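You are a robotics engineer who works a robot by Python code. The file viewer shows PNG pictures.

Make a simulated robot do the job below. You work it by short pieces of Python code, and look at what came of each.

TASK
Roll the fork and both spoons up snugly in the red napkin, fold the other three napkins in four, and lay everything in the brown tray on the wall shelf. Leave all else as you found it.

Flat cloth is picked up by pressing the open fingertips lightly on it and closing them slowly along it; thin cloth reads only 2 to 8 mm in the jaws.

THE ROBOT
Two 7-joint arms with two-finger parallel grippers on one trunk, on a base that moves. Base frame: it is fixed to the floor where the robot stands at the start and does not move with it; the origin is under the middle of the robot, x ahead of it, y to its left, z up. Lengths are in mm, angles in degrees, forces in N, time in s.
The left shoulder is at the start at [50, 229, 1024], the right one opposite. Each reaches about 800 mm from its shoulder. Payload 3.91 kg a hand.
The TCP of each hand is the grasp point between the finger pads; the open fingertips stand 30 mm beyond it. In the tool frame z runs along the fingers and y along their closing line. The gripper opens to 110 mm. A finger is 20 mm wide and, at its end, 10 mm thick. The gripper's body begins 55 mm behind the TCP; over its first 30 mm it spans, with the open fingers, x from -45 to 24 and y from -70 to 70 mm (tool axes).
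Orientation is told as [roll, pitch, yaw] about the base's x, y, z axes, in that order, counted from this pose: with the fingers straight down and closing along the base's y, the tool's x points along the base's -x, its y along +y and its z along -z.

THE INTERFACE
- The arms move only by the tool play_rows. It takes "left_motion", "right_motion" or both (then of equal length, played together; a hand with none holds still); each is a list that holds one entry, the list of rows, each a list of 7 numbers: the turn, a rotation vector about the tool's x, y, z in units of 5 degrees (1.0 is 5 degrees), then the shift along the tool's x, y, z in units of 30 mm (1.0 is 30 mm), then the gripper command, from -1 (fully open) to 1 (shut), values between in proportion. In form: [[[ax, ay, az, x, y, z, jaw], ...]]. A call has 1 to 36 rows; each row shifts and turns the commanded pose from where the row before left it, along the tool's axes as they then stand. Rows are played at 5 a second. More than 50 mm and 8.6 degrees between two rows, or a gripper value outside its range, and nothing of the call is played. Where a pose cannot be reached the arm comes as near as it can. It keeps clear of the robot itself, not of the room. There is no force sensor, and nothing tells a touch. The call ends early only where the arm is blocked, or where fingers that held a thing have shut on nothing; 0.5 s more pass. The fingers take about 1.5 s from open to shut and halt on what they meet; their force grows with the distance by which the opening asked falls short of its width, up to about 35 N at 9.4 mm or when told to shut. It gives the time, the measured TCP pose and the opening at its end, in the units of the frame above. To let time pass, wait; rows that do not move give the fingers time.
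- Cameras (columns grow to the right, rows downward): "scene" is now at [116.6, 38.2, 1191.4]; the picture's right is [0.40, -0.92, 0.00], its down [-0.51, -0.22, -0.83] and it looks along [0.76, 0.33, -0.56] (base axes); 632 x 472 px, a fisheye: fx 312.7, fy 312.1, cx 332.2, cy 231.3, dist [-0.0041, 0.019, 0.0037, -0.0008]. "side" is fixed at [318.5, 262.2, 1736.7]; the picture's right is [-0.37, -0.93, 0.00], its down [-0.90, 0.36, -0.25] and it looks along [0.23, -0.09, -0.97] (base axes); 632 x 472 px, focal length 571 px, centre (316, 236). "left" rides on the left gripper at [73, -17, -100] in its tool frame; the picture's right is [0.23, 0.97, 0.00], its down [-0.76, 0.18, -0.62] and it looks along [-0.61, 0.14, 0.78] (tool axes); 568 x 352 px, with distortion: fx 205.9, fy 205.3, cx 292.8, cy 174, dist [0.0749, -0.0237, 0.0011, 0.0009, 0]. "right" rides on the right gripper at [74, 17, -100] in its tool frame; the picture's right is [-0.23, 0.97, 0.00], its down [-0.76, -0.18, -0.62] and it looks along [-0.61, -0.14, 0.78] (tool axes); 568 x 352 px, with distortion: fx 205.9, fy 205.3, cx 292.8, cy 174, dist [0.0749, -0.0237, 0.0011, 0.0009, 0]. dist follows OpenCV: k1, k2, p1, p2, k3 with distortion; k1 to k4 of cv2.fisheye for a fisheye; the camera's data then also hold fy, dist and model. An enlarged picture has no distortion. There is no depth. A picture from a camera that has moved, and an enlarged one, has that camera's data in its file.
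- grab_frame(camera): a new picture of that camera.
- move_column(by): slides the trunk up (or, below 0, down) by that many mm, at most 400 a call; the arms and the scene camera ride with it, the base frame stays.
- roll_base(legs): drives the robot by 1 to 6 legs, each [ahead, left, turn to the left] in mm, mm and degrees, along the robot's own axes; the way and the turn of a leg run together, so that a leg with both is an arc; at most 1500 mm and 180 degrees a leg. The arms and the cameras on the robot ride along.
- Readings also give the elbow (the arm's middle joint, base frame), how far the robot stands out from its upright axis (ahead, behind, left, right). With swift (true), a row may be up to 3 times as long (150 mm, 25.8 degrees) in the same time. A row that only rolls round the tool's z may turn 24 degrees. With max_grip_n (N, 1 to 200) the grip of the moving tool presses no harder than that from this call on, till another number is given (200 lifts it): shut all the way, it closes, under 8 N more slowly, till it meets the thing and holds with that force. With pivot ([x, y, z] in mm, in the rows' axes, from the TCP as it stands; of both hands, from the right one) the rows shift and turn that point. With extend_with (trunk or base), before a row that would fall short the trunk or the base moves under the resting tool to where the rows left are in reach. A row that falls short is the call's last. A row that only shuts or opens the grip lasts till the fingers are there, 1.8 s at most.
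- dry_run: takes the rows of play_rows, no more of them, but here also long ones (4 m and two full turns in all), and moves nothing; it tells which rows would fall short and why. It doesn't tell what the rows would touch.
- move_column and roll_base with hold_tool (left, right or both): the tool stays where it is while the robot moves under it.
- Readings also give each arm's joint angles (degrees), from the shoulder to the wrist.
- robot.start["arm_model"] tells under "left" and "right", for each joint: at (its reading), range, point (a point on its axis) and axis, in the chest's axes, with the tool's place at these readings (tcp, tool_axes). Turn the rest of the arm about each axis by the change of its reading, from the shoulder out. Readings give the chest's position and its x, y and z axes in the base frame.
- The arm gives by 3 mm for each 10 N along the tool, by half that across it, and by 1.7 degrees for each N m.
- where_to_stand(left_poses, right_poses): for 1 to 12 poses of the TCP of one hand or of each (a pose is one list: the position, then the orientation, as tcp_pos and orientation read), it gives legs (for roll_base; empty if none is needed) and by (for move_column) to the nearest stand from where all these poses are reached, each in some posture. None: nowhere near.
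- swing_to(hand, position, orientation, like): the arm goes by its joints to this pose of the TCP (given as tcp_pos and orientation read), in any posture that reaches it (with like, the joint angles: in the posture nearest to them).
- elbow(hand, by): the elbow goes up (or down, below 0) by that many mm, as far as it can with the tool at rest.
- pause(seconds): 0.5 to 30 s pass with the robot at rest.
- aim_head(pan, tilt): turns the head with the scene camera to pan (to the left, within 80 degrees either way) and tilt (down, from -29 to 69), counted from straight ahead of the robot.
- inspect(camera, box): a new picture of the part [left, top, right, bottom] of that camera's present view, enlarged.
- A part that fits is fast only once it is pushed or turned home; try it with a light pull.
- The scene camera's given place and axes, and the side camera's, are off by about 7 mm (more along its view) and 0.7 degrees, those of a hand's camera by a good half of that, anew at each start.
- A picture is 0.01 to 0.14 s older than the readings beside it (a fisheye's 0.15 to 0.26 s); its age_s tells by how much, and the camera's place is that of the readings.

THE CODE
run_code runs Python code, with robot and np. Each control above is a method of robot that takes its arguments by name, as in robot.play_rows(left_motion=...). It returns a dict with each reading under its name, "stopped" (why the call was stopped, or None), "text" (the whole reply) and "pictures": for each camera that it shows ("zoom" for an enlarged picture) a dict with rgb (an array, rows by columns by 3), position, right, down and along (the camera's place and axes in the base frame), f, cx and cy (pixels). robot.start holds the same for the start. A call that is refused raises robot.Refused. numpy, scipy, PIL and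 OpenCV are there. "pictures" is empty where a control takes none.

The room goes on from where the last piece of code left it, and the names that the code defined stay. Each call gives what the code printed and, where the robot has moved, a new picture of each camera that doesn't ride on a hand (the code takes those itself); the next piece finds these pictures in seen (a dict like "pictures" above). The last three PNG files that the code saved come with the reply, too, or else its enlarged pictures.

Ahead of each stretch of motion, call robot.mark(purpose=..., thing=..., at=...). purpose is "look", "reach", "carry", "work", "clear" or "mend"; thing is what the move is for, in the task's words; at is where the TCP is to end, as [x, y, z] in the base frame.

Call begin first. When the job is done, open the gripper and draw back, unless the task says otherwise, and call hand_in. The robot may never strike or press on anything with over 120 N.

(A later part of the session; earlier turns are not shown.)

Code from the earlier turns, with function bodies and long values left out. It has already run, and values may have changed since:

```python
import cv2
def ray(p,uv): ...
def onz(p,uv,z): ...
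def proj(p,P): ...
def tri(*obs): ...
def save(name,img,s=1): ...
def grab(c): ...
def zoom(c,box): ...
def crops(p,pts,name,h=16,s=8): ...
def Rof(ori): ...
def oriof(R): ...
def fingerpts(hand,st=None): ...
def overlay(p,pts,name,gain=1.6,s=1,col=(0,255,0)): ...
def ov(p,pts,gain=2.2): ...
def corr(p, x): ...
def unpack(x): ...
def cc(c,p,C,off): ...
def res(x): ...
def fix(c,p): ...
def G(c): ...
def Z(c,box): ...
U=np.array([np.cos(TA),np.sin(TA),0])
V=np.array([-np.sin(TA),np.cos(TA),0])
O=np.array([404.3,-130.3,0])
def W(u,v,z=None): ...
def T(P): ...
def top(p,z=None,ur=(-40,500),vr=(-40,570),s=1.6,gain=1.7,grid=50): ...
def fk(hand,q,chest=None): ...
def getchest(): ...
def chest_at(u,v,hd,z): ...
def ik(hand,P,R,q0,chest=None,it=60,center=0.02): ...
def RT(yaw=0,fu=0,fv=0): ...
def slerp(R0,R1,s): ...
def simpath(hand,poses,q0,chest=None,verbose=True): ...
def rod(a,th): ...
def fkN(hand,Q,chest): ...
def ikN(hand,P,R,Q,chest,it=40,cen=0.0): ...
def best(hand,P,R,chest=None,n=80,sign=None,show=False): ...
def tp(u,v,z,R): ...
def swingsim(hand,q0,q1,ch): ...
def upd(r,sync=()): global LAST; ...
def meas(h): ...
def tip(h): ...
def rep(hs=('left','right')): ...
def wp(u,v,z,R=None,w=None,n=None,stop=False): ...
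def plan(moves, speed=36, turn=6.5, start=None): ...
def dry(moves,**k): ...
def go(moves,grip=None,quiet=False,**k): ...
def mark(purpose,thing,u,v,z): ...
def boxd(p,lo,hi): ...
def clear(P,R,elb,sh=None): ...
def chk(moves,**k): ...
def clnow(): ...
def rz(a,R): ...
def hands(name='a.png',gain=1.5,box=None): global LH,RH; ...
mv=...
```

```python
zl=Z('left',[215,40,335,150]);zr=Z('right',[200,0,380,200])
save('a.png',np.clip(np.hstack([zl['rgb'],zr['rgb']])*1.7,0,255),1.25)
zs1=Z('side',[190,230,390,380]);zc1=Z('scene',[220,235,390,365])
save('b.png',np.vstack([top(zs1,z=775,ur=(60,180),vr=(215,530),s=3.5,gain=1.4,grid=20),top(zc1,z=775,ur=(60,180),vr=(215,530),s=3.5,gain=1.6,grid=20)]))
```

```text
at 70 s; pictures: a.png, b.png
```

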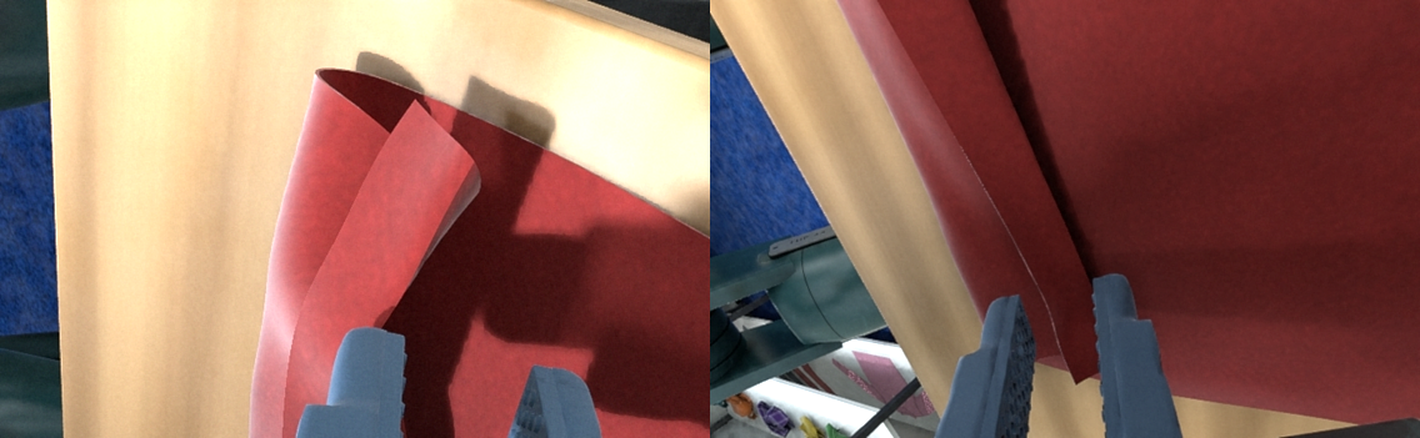

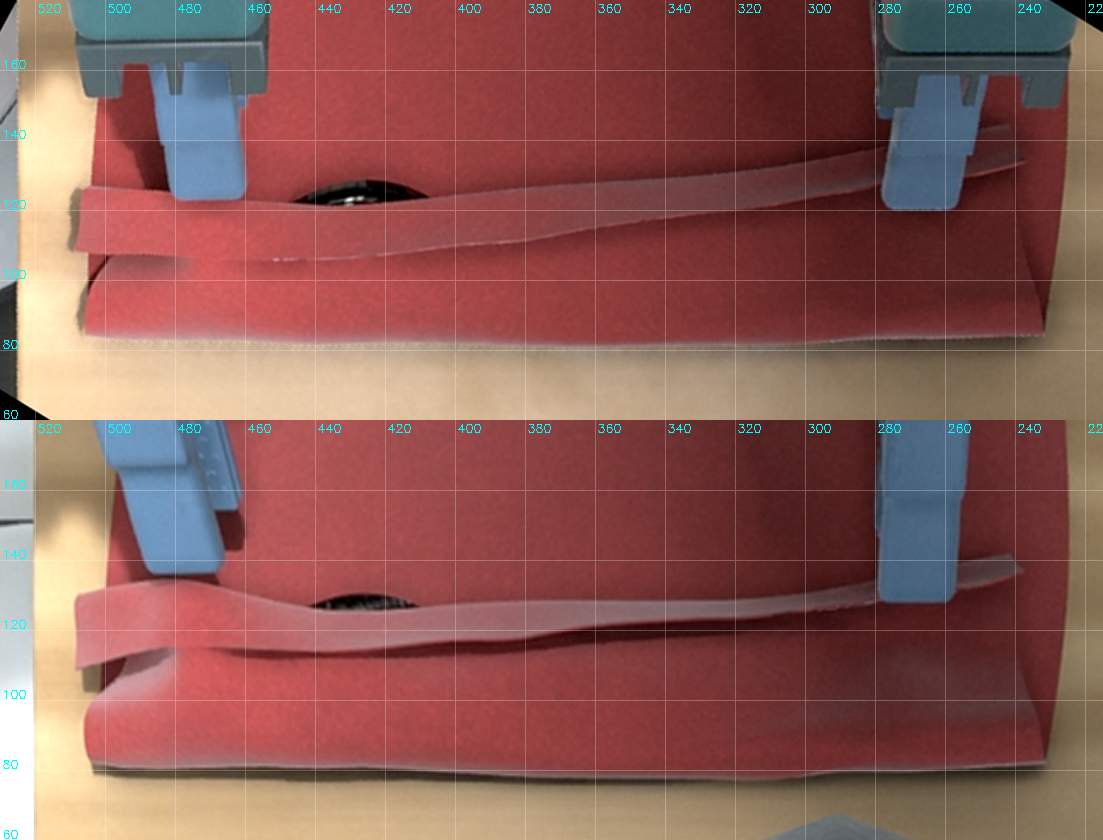

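```python
mark('work','the red napkin',160,495,772)
mv={'left':[wp(118,488,797,RT(-90,-8),30,n=4),wp(115,497,778,RT(-90,0),30,n=3),wp(140,497,775,n=3),wp(168,495,771,n=3),wp(215,478,788,RT(-90,4),28,n=3),wp(250,470,785,RT(-90,0),28,n=3)],
    'right':[wp(134,262,784,RT(-90,-8),30,n=4),wp(132,258,770,RT(-90,0),30,n=3),wp(155,258,768,n=3),wp(178,258,767,n=3),wp(215,265,788,RT(-90,4),28,n=3),wp(243,268,785,RT(-90,0),28,n=3)]}
chk(mv);go(mv)
L3=G('left');R3=G('right')
save('a.png',np.hstack([top(L3,ur=(60,330),vr=(390,540),s=3,gain=1.3,grid=20),top(R3,ur=(60,330),vr=(200,350),s=3,gain=1.3,grid=20)]))
zs1=Z('side',[190,230,390,380]);zc1=Z('scene',[220,235,390,365])
save('b.png',np.vstack([top(zs1,z=775,ur=(60,180),vr=(215,530),s=3.5,gain=1.4,grid=20),top(zc1,z=775,ur=(60,180),vr=(215,530),s=3.5,gain=1.6,grid=20)]))
hands('c.png')
```

```text
left min shelf clearance 47 at row 16 of 19 end 48 margin 28 err 0.0 q [  82.   28. -103.   74.   88.  -72.  -44.] elb [  39.  662. 1101.]
right min shelf clearance 30 at row 18 of 19 end 30 margin 27 err 0.0 q [  81.   10. -102.   65.  -93.   74.  -34.] elb [  66.   40. 1091.]
19 rows; every row is in reach
left tip [249.2 468.8 784.5] meas-cmd [-0.6 -1.2 -0.5] dR 0.5 w 29.6 q [  82.   28. -104.   73.   88.  -71.  -44.] elb [  40.  660. 1101.]
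right tip [243.2 267.4 784.3] meas-cmd [ 0.2 -0.5 -0.7] dR 0.2 w 27.0 q [  81.   10. -103.   64.  -92.   73.  -34.] elb [  67.   41. 1091.]
t 74.5 stopped None chest [-288.5  303.1 1144.9]
at 74 s; pictures: scene, side, a.png, b.png, c.png
```

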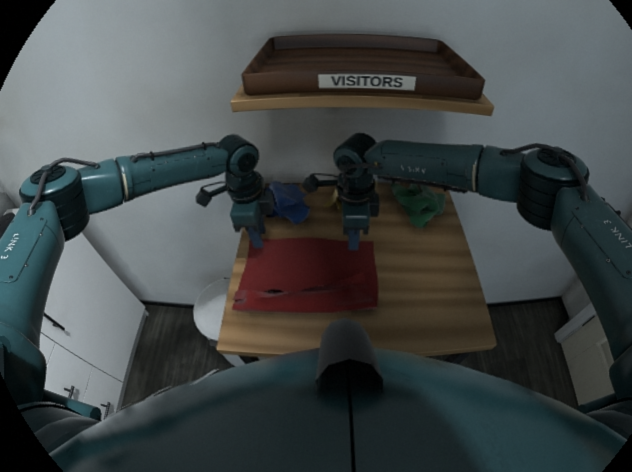

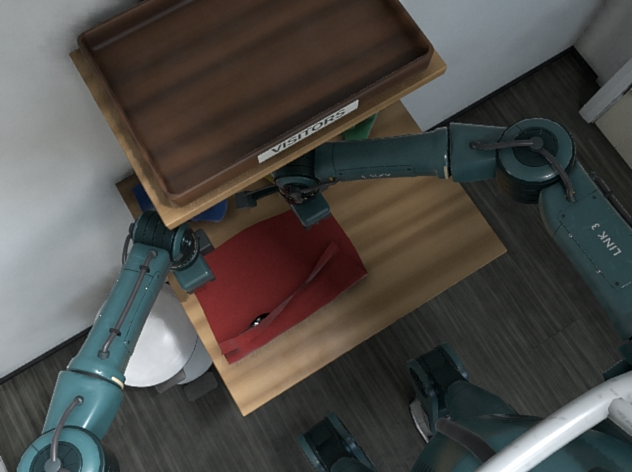

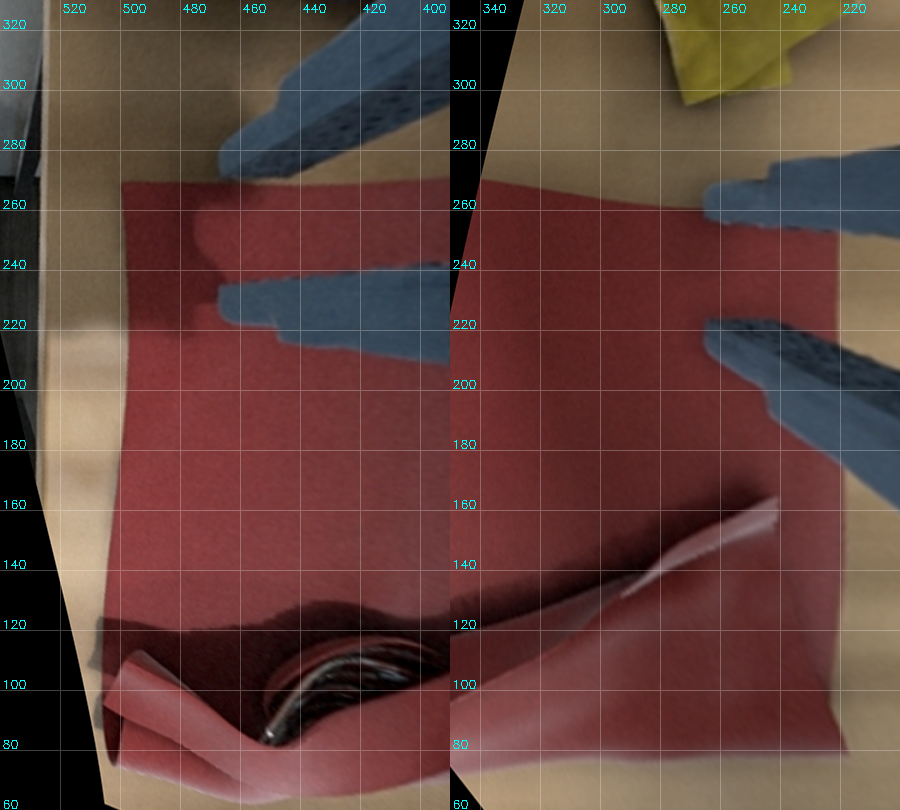

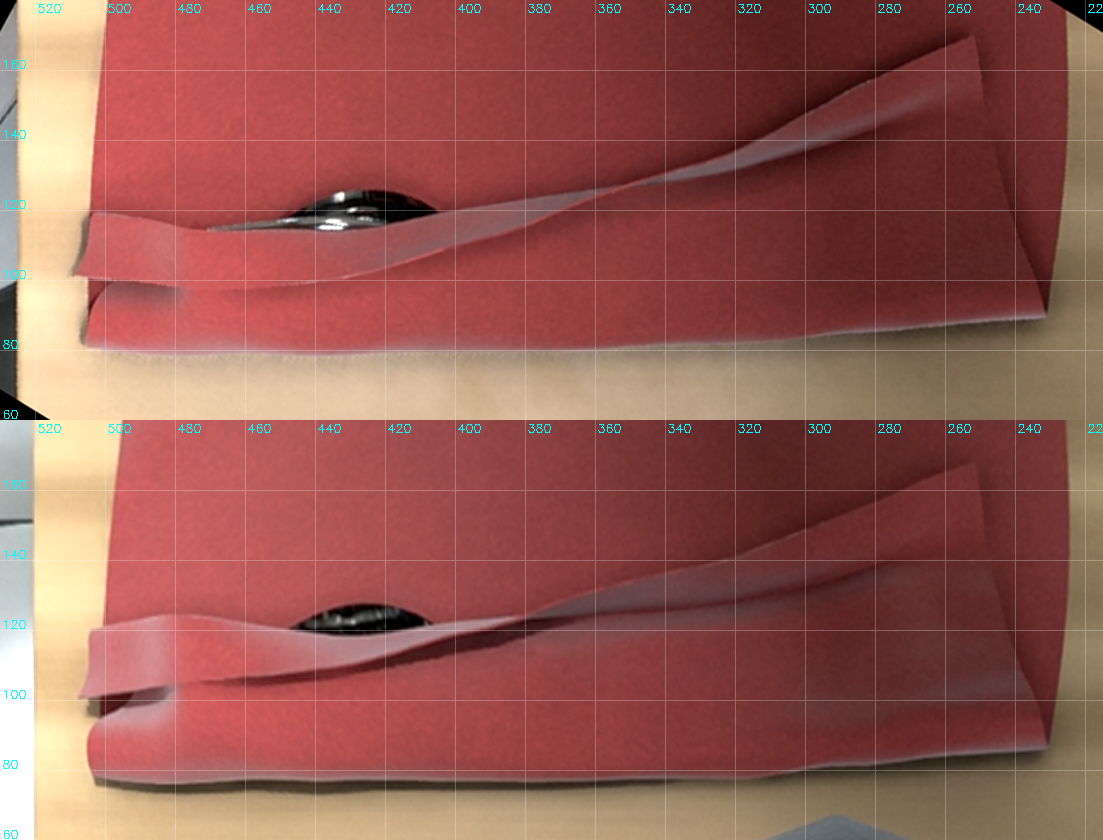

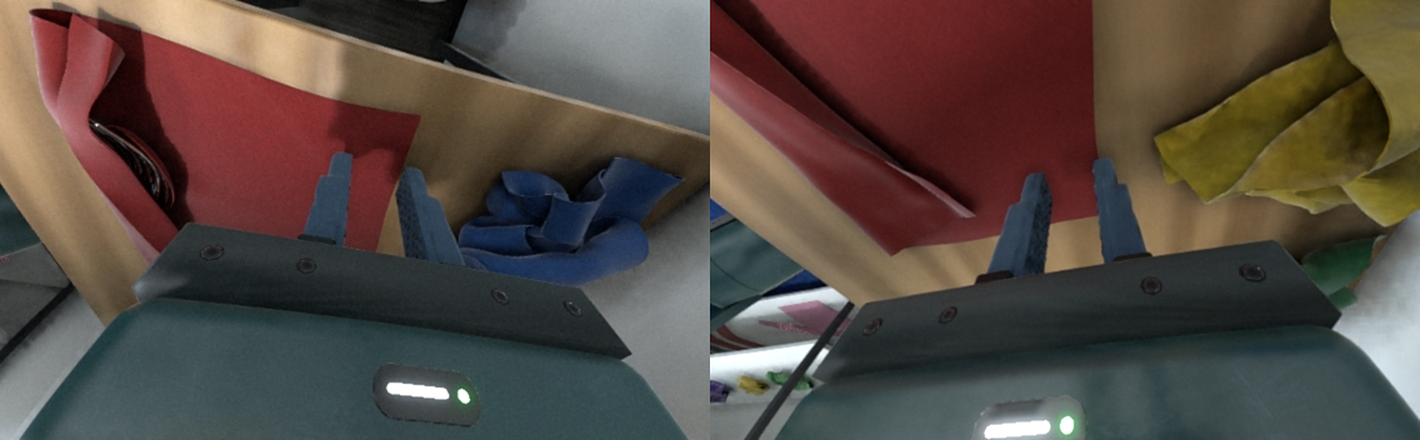

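```python
mark('reach','the red napkin',249,468,761)
go({'left':[wp(249.5,468,770,None,29,n=2),wp(249.5,468,760.5,None,29,n=2)],'right':[wp(241.5,268,770,None,27,n=2),wp(241.5,268,761.5,None,27,n=2)]})
hands('a.png',box=[200,80,390,200])
```

```text
left tip [249.3 467.5 761.9] meas-cmd [-0.2 -0.5  1.4] dR 0.3 w 26.7 q [  80.   27. -104.   71.   87.  -69.  -44.] elb [  40.  655. 1089.]
right tip [241.7 267.3 763.8] meas-cmd [ 0.1 -0.6  2.3] dR 0.3 w 27.0 q [  79.    9. -103.   63.  -93.   72.  -34.] elb [  65.   45. 1080.]
t 75.8 stopped None chest [-289.5  302.9 1145.1]
at 76 s; pictures: scene, side, a.png
```

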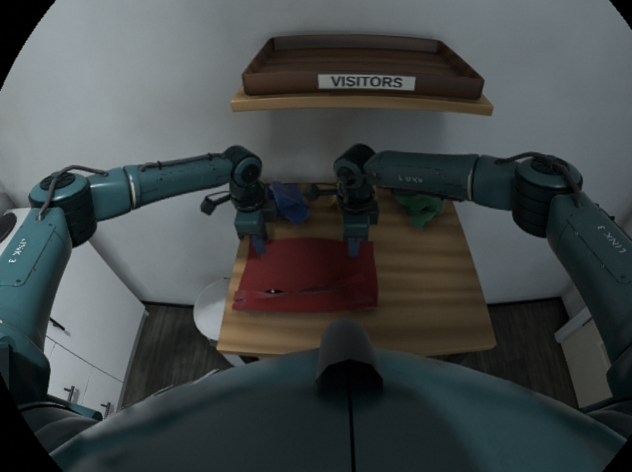

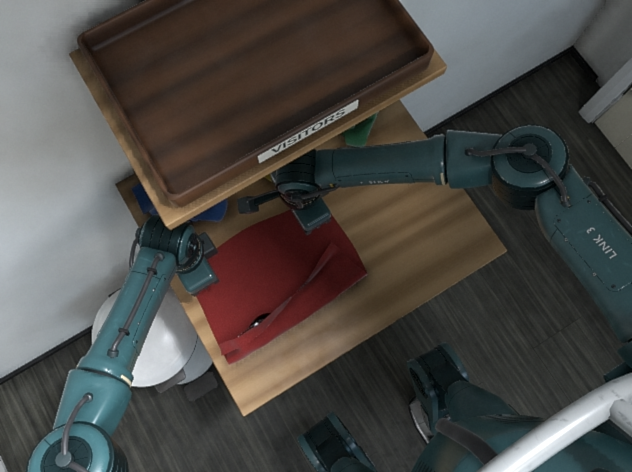

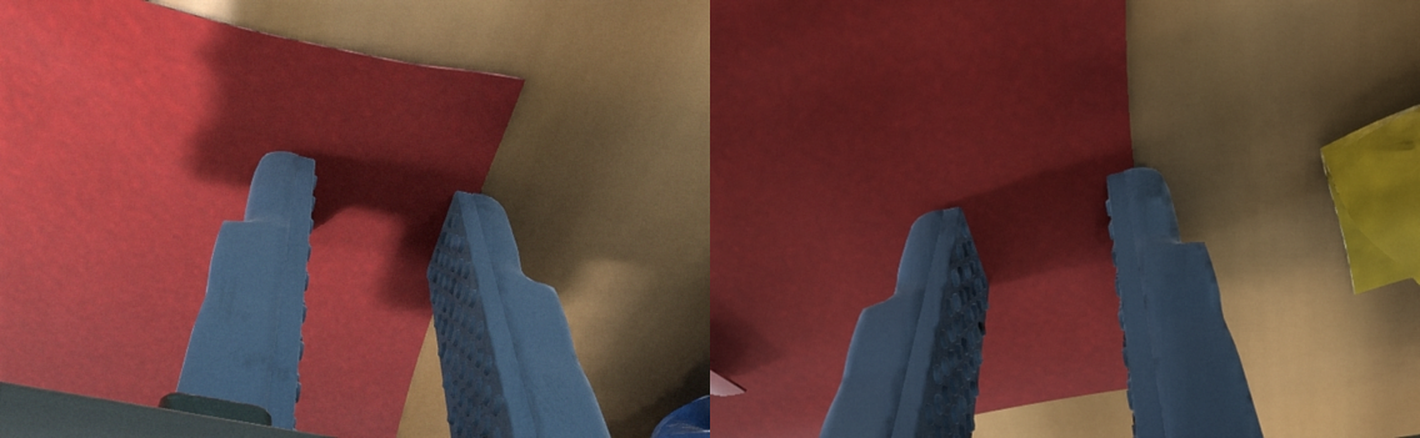

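```python
mark('work','the red napkin',240,468,761)
go({'left':[wp(245,468,760.7,None,14,n=4),wp(240.5,468,761,None,0,n=3)],
    'right':[wp(237,268,762.3,None,14,n=4),wp(232.5,268,762.7,None,0,n=3)]},grip=20)
hands('a.png',box=[200,80,390,200])
```

```text
left tip [239.4 467.1 762.2] meas-cmd [-1.1 -0.9  1.2] dR 0.1 w 1.7 q [  81.   28. -106.   74.   88.  -68.  -42.] elb [  39.  660. 1094.]
right tip [233.1 268.  764.1] meas-cmd [0.6 0.1 1.4] dR 0.3 w 2.0 q [  79.   10. -104.   66.  -94.   72.  -33.] elb [  65.   40. 1081.]
t 78.2 stopped None chest [-289.2  303.  1144.8]
at 78 s; pictures: scene, side, a.png
```

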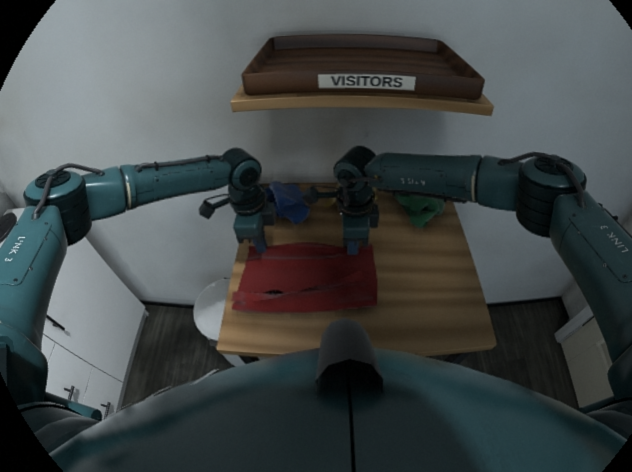

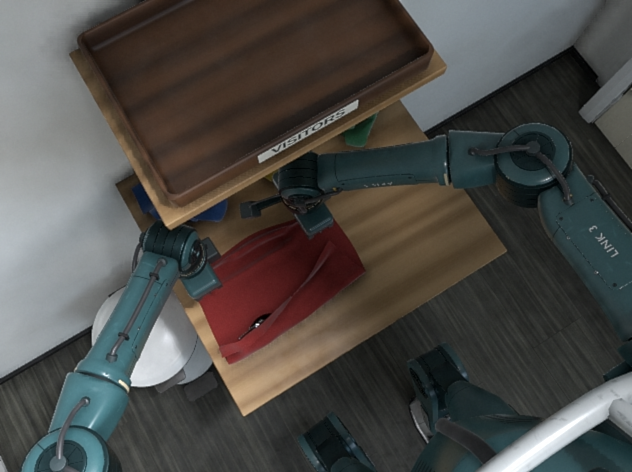

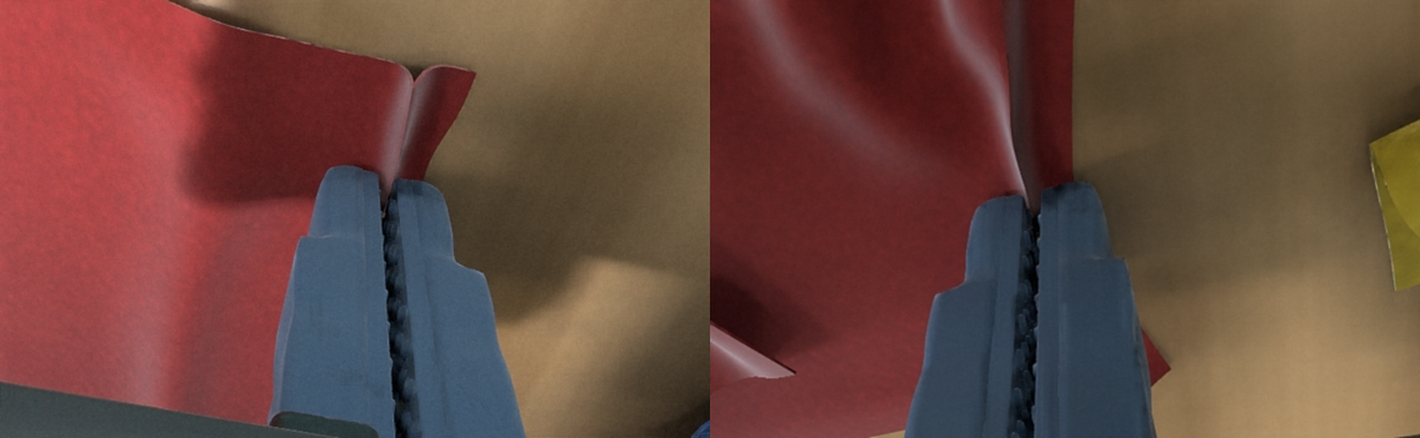

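```python
mark('work','the red napkin',55,468,775)
mv={'left':[wp(222,468,798,RT(-90,8),n=3),wp(180,468,836,RT(-90,16),n=3),wp(125,468,852,RT(-90,20),n=3),wp(78,468,836,RT(-90,22),n=3)],
    'right':[wp(214,268,798,RT(-90,8),n=3),wp(174,268,833,RT(-90,16),n=3),wp(120,268,848,RT(-90,20),n=3),wp(72,268,830,RT(-90,22),n=3)]}
chk(mv);go(mv)
hands('a.png')
save('b.png',np.clip(Z('scene',[220,235,390,365])['rgb']*1.6,0,255))
save('c.png',top(Z('side',[170,170,420,420]),z=775,ur=(-20,300),vr=(200,540),s=2.5,gain=1.3))
```

```text
left min shelf clearance 37 at row 3 of 12 end 172 margin 8 err 0.0 q [  87.   49. -113.  136.   48.  -75.    6.] elb [ -24.  755. 1128.]
right min shelf clearance 40 at row 2 of 12 end 124 margin 19 err 0.0 q [  88.   19. -112.  125. -126.   81.   23.] elb [  60.   -9. 1127.]
12 rows; every row is in reach
left tip [ 77.2 467.6 836.3] meas-cmd [-0.6 -0.4  0.4] dR 0.5 w 1.7 q [  88.   49. -113.  136.   49.  -75.    6.] elb [ -24.  755. 1128.]
right tip [ 71.9 267.8 829.8] meas-cmd [ 0.  -0.3 -0.1] dR 0.3 w 2.0 q [  88.   19. -112.  125. -126.   80.   23.] elb [  61.  -10. 1127.]
t 81.1 stopped None chest [-288.7  303.1 1144.3]
at 81 s; pictures: scene, side, a.png, b.png, c.png
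```

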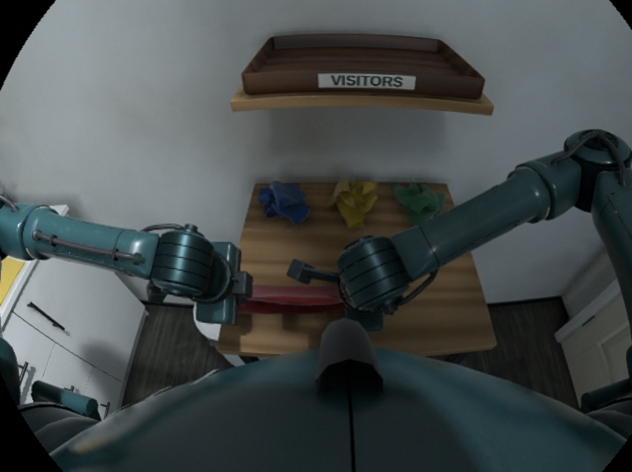

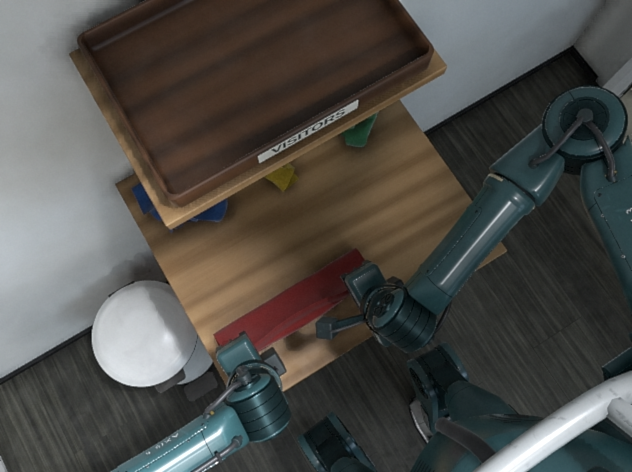

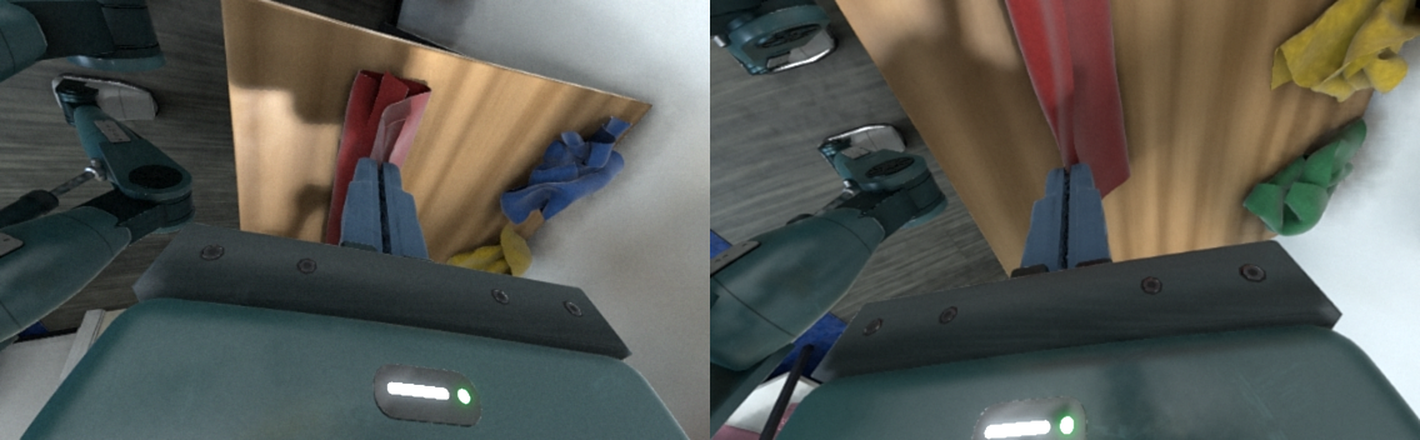

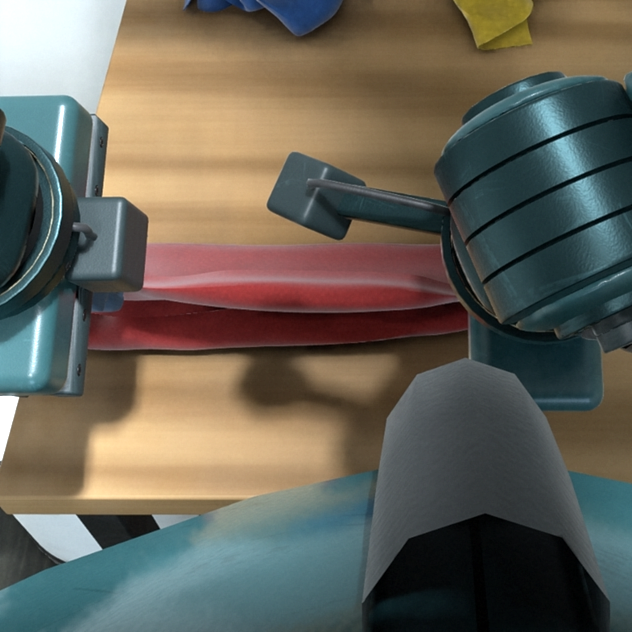

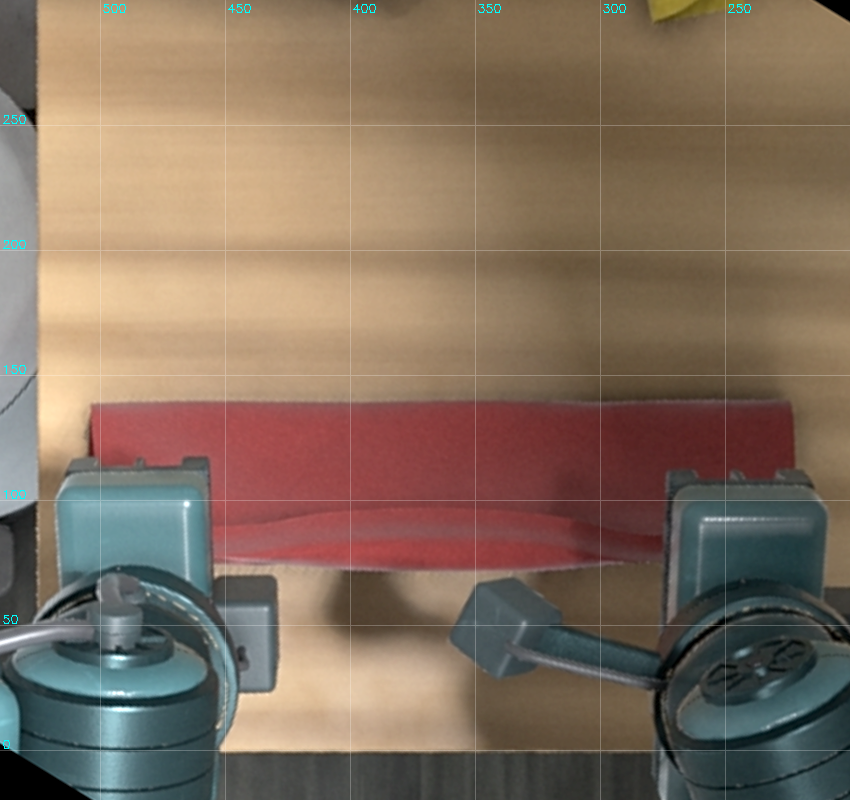

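```python
mv={'left':[wp(55,468,812,RT(-90,14),n=3),wp(42,468,784,RT(-90,8),n=4)],
    'right':[wp(48,268,806,RT(-90,14),n=3),wp(34,268,778,RT(-90,8),n=4)]}
chk(mv);go(mv)
hands('a.png',box=[200,20,480,200])
save('b.png',np.clip(Z('scene',[220,235,390,365])['rgb']*1.6,0,255))
save('c.png',top(Z('side',[190,230,410,410]),z=775,ur=(0,180),vr=(215,530),s=3.5,gain=1.4,grid=20))
```

```text
left min shelf clearance 174 at row 3 of 7 end 175 margin 8 err 0.0 q [  82.   47. -114.  130.   58.  -71.    0.] elb [ -20.  748. 1106.]
right min shelf clearance 124 at row 0 of 7 end 127 margin 20 err 0.0 q [  82.   20. -113.  119. -118.   74.   17.] elb [  56.  -11. 1094.]
7 rows; every row is in reach
left tip [ 40.7 467.8 784.3] meas-cmd [-1.1 -0.3  0.3] dR 0.4 w 1.7 q [  82.   47. -114.  130.   58.  -71.    0.] elb [ -19.  748. 1107.]
right tip [ 34.8 267.4 777.8] meas-cmd [ 0.8 -0.6 -0.2] dR 0.1 w 2.0 q [  82.   19. -113.  119. -118.   74.   17.] elb [  57.  -11. 1097.]
t 82.9 stopped None chest [-288.5  302.9 1144.8]
at 83 s; pictures: scene, side, a.png, b.png, c.png
```

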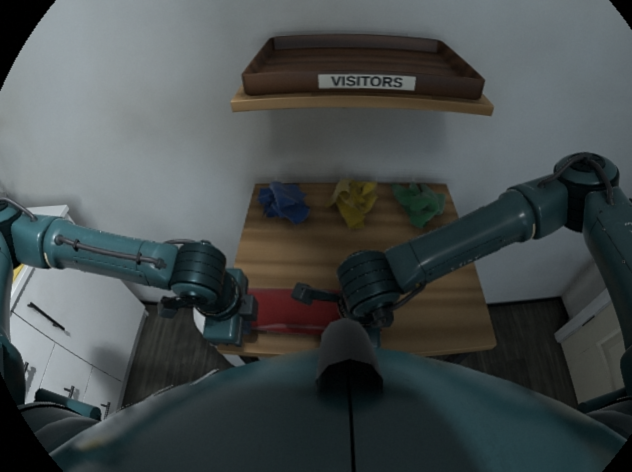

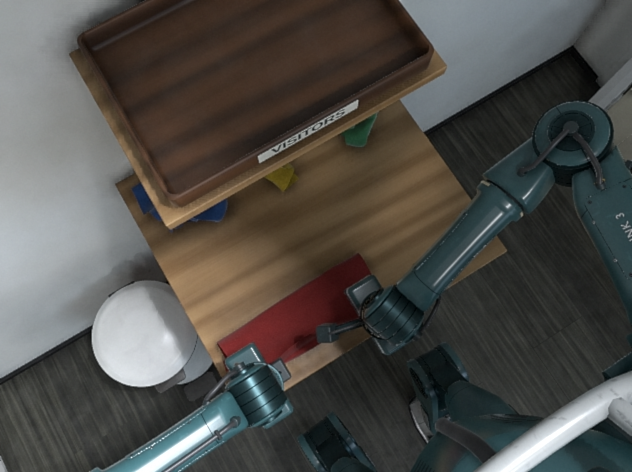

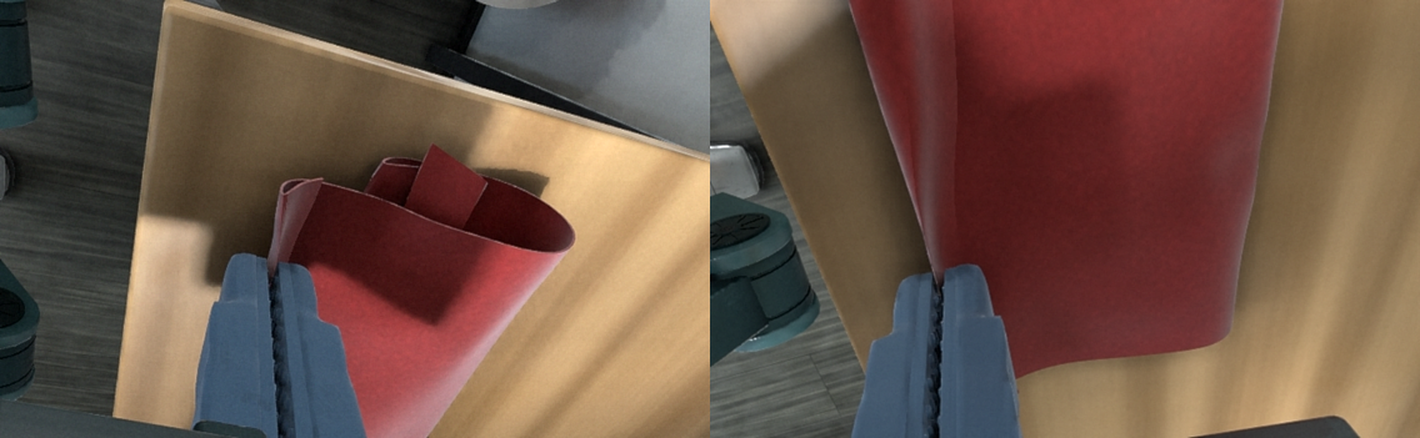

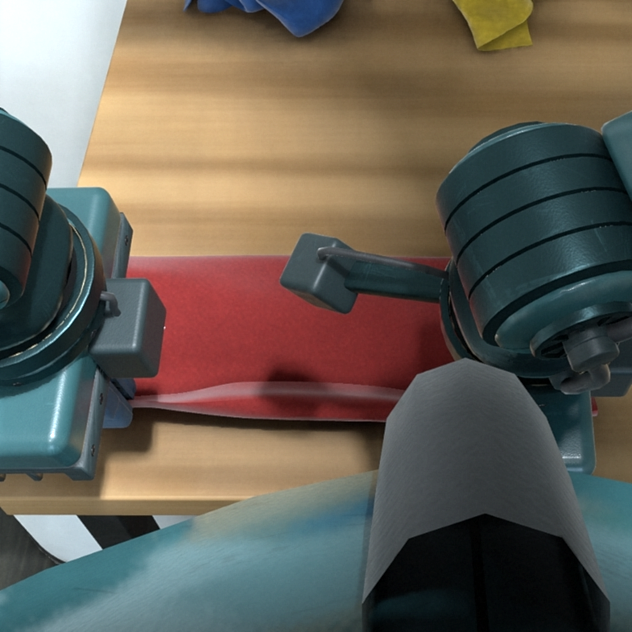

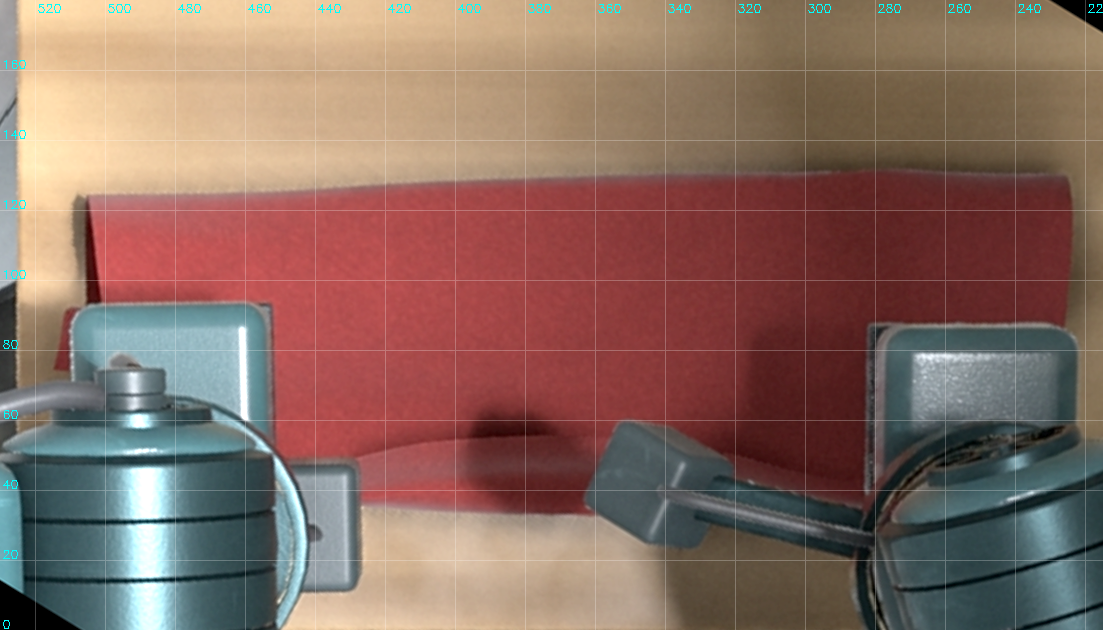

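```python
def onv(p,uv,v):
    d=ray(p,uv);o=np.array(p['position']);s=(v-T(o)[1])/(d@V)
    return T(o+d*s[:,None])
def section(p,v,ur,zr=(750,830),s=6,gain=1.7):
    us=np.arange(ur[0],ur[1],1/s);zs=np.arange(zr[1],zr[0],-1/s);zz,uu=np.meshgrid(zs,us,indexing='ij')
    P=O+uu[...,None]*U+v*V+zz[...,None]*np.array([0,0,1.])
    uv=proj(p,P.reshape(-1,3)).reshape(len(zs),len(us),2).astype(np.float32)
    img=np.clip(cv2.remap(p['rgb'],uv[...,0],uv[...,1],cv2.INTER_CUBIC)*gain,0,255).astype(np.uint8)
    for u in range(int(np.ceil(ur[0]/10))*10,int(ur[1]),10):
        cv2.line(img,(int((u-ur[0])*s),0),(int((u-ur[0])*s),8),(0,255,255));cv2.putText(img,str(u),(int((u-ur[0])*s),20),0,.4,(0,255,255))
    for z in range(int(np.ceil(zr[0]/10))*10,int(zr[1]),10): cv2.putText(img,str(z),(0,int((zr[1]-z)*s)),0,.4,(0,255,255))
    return img
zl=Z('left',[290,55,440,145]);save('a.png',np.clip(zl['rgb']*1.9,0,255),2)
save('b.png',section(LH,506,(20,150)))
zc1=Z('scene',[240,280,320,340]);save('c.png',np.clip(zc1['rgb']*1.7,0,255))
```

```text
at 83 s; pictures: a.png, b.png, c.png
```

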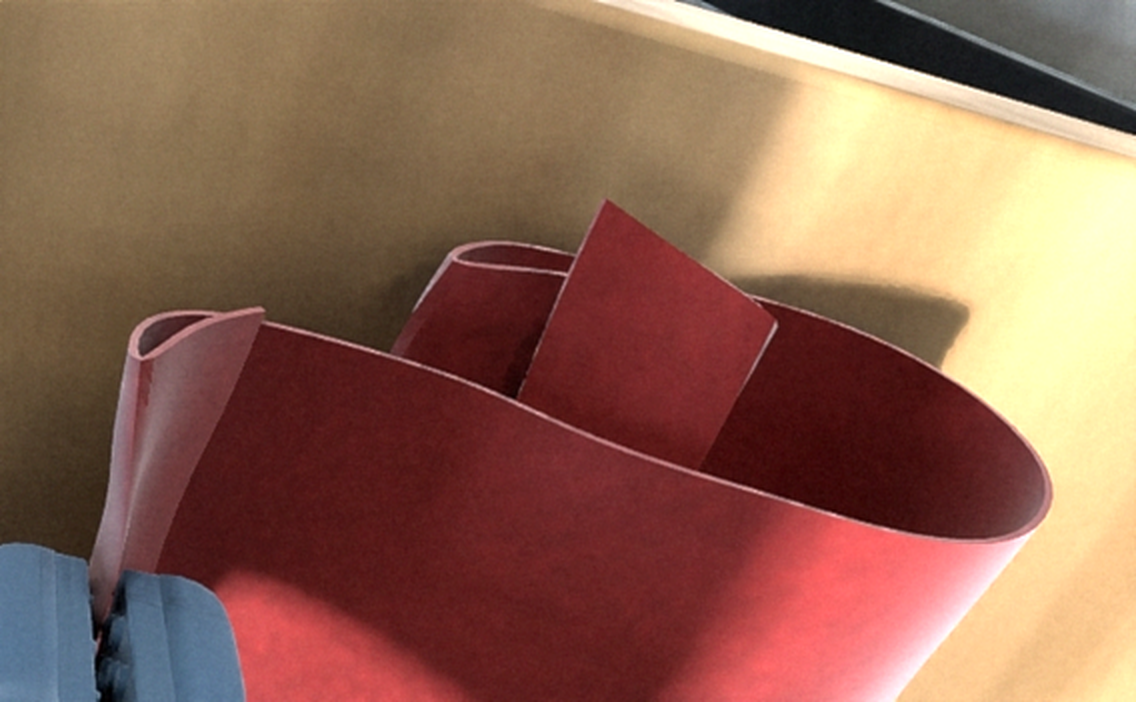

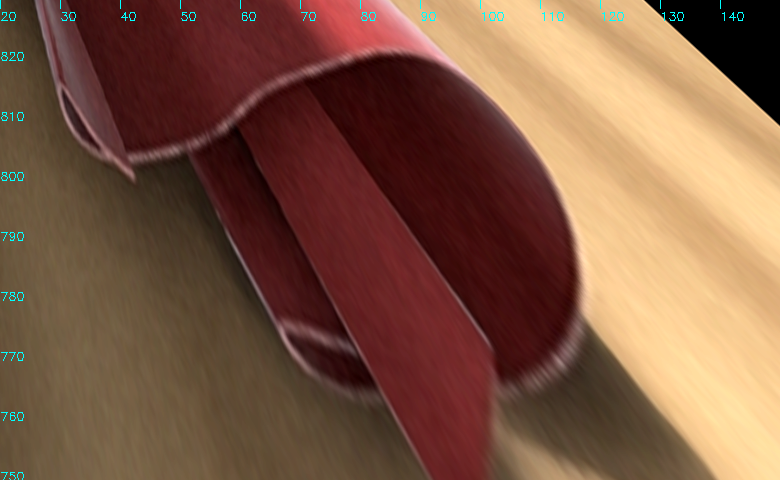

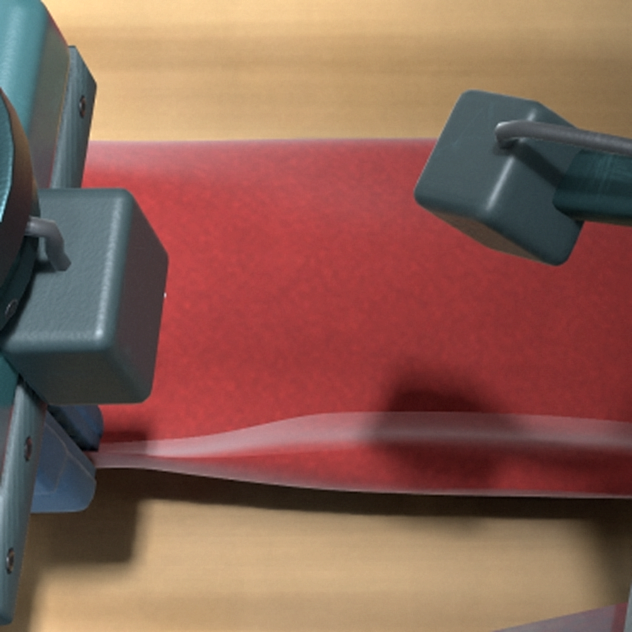

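```python
mark('mend','the red napkin',228,468,768)
mv={'left':[wp(58,468,828,RT(-90,12),n=3),wp(120,468,858,RT(-90,16),n=3),wp(185,468,832,RT(-90,14),n=3),wp(222,468,790,RT(-90,4),n=3),wp(231,468,766,RT(-90,0),n=3)],
    'right':[wp(52,268,822,RT(-90,12),n=3),wp(115,268,854,RT(-90,16),n=3),wp(180,268,830,RT(-90,14),n=3),wp(217,268,790,RT(-90,4),n=3),wp(226,268,767,RT(-90,0),n=3)]}
chk(mv);go(mv)
zs1=Z('side',[190,230,390,380]);zc1=Z('scene',[220,235,390,365])
save('b.png',np.vstack([top(zs1,z=775,ur=(50,180),vr=(215,530),s=3.5,gain=1.4,grid=20),top(zc1,z=775,ur=(50,180),vr=(215,530),s=3.5,gain=1.6,grid=20)]))
hands('a.png')
zl=Z('left',[40,0,240,150]);save('c.png',np.clip(zl['rgb']*1.7,0,255),2)
```

```text
left min shelf clearance 36 at row 10 of 15 end 65 margin 11 err 0.0 q [  81.   29. -106.   78.   86.  -69.  -40.] elb [  35.  669. 1095.]
right min shelf clearance 37 at row 10 of 15 end 47 margin 22 err 0.0 q [  80.   11. -105.   69.  -93.   71.  -31.] elb [  65.   34. 1086.]
15 rows; every row is in reach
left tip [229.6 467.5 765.7] meas-cmd [-1.3 -0.6 -0.3] dR 0.2 w 1.7 q [  81.   29. -106.   78.   86.  -69.  -40.] elb [  36.  667. 1097.]
right tip [226.5 267.2 766.3] meas-cmd [ 0.4 -0.9 -0.7] dR 0.2 w 2.0 q [  80.   11. -105.   69.  -94.   71.  -31.] elb [  65.   33. 1086.]
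t 86.5 stopped None chest [-288.4  302.9 1145.2]
at 87 s; pictures: scene, side, b.png, a.png, c.png
```

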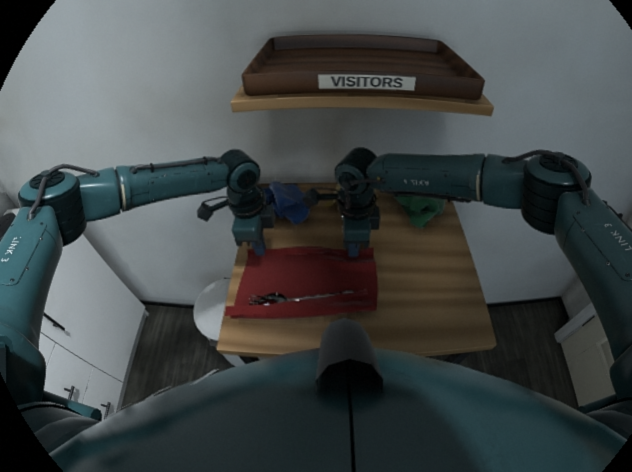

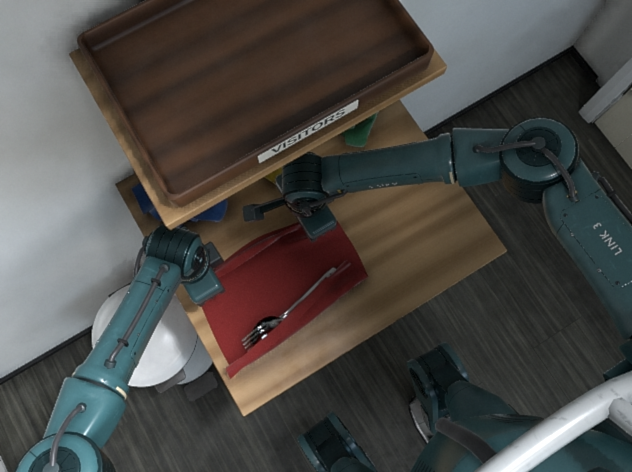

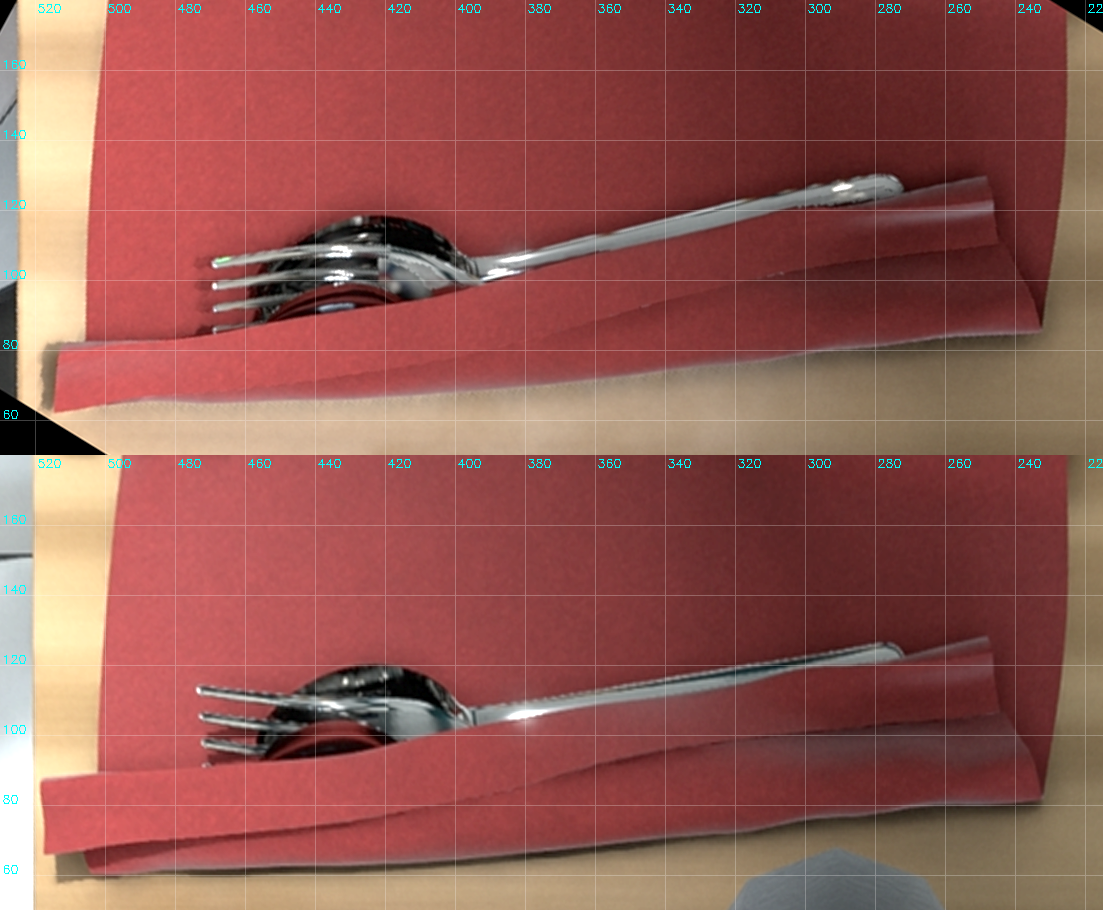

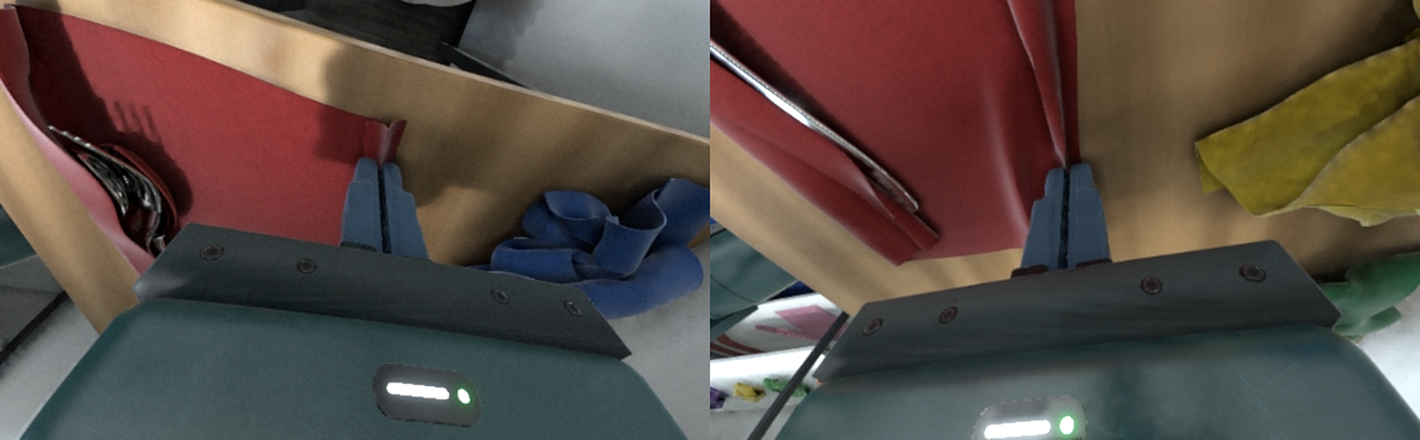

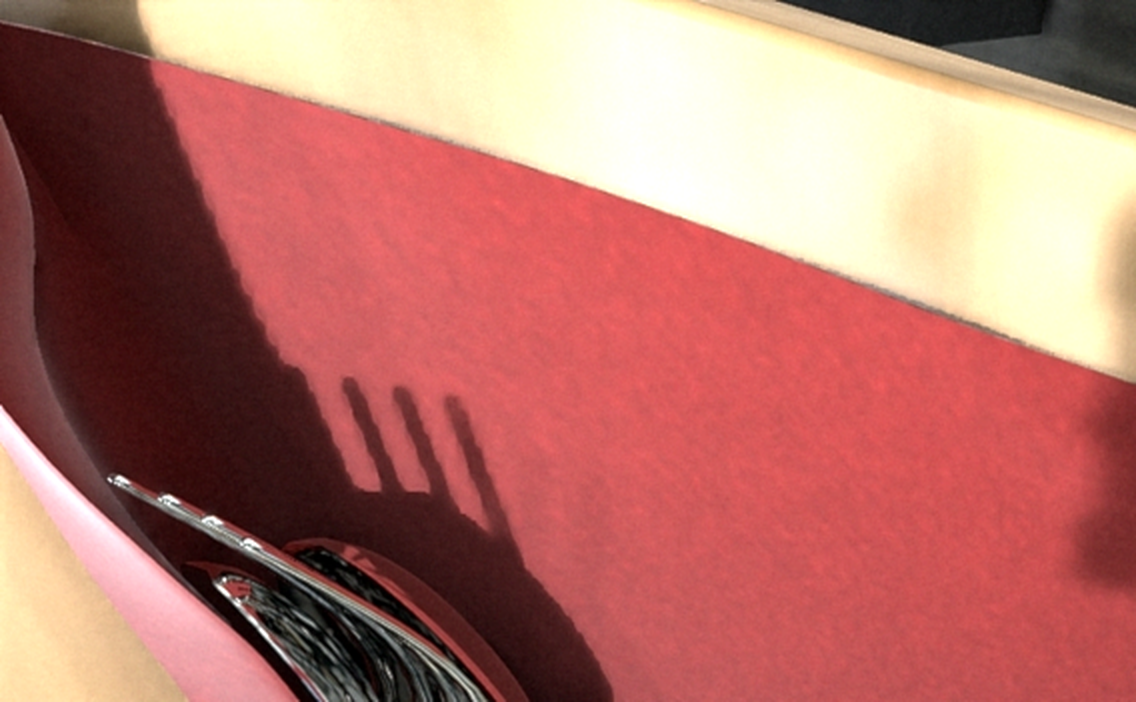

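```python
mark('mend','the red napkin',76,492,779)
go({'left':[wp(231,468,767,None,20,n=2)],'right':[wp(226,268,768,None,20,n=2)]},quiet=True)
mv={'left':[wp(222,470,797,None,28,n=2),wp(120,490,812,None,44,n=4),wp(76,494,803,None,44,n=3),wp(74,494,781,None,44,n=3)],
    'right':[wp(218,266,797,None,28,n=2),wp(150,258,803,None,44,n=4),wp(114,254,790,None,44,n=3),wp(112,254,768,None,44,n=3)]}
chk(mv);go(mv)
zs1=Z('side',[190,230,390,380]);zc1=Z('scene',[220,235,390,365])
hands('a.png',box=[190,60,420,220],gain=1.7)
save('b.png',np.clip(zc1['rgb']*1.6,0,255))
```

```text
left min shelf clearance 31 at row 2 of 12 end 126 margin 24 err 0.0 q [  83.   49. -111.  118.   73.  -69.  -17.] elb [ -26.  755. 1112.]
right min shelf clearance 27 at row 1 of 12 end 99 margin 35 err 0.0 q [  81.   22. -109.  100. -102.   70.   -8.] elb [  54.  -21. 1094.]
12 rows; every row is in reach
left tip [ 73.6 494.  781.1] meas-cmd [-0.4 -0.1  0.1] dR 0.1 w 43.5 q [  84.   49. -112.  118.   73.  -69.  -17.] elb [ -25.  754. 1114.]
right tip [112.9 252.9 767.5] meas-cmd [ 0.8 -1.1 -0.5] dR 0.1 w 43.8 q [  82.   22. -110.  100. -102.   70.   -8.] elb [  54.  -20. 1097.]
t 91.4 stopped None chest [-288.8  303.  1144.3]
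at 92 s; pictures: scene, side, a.png, b.png
```

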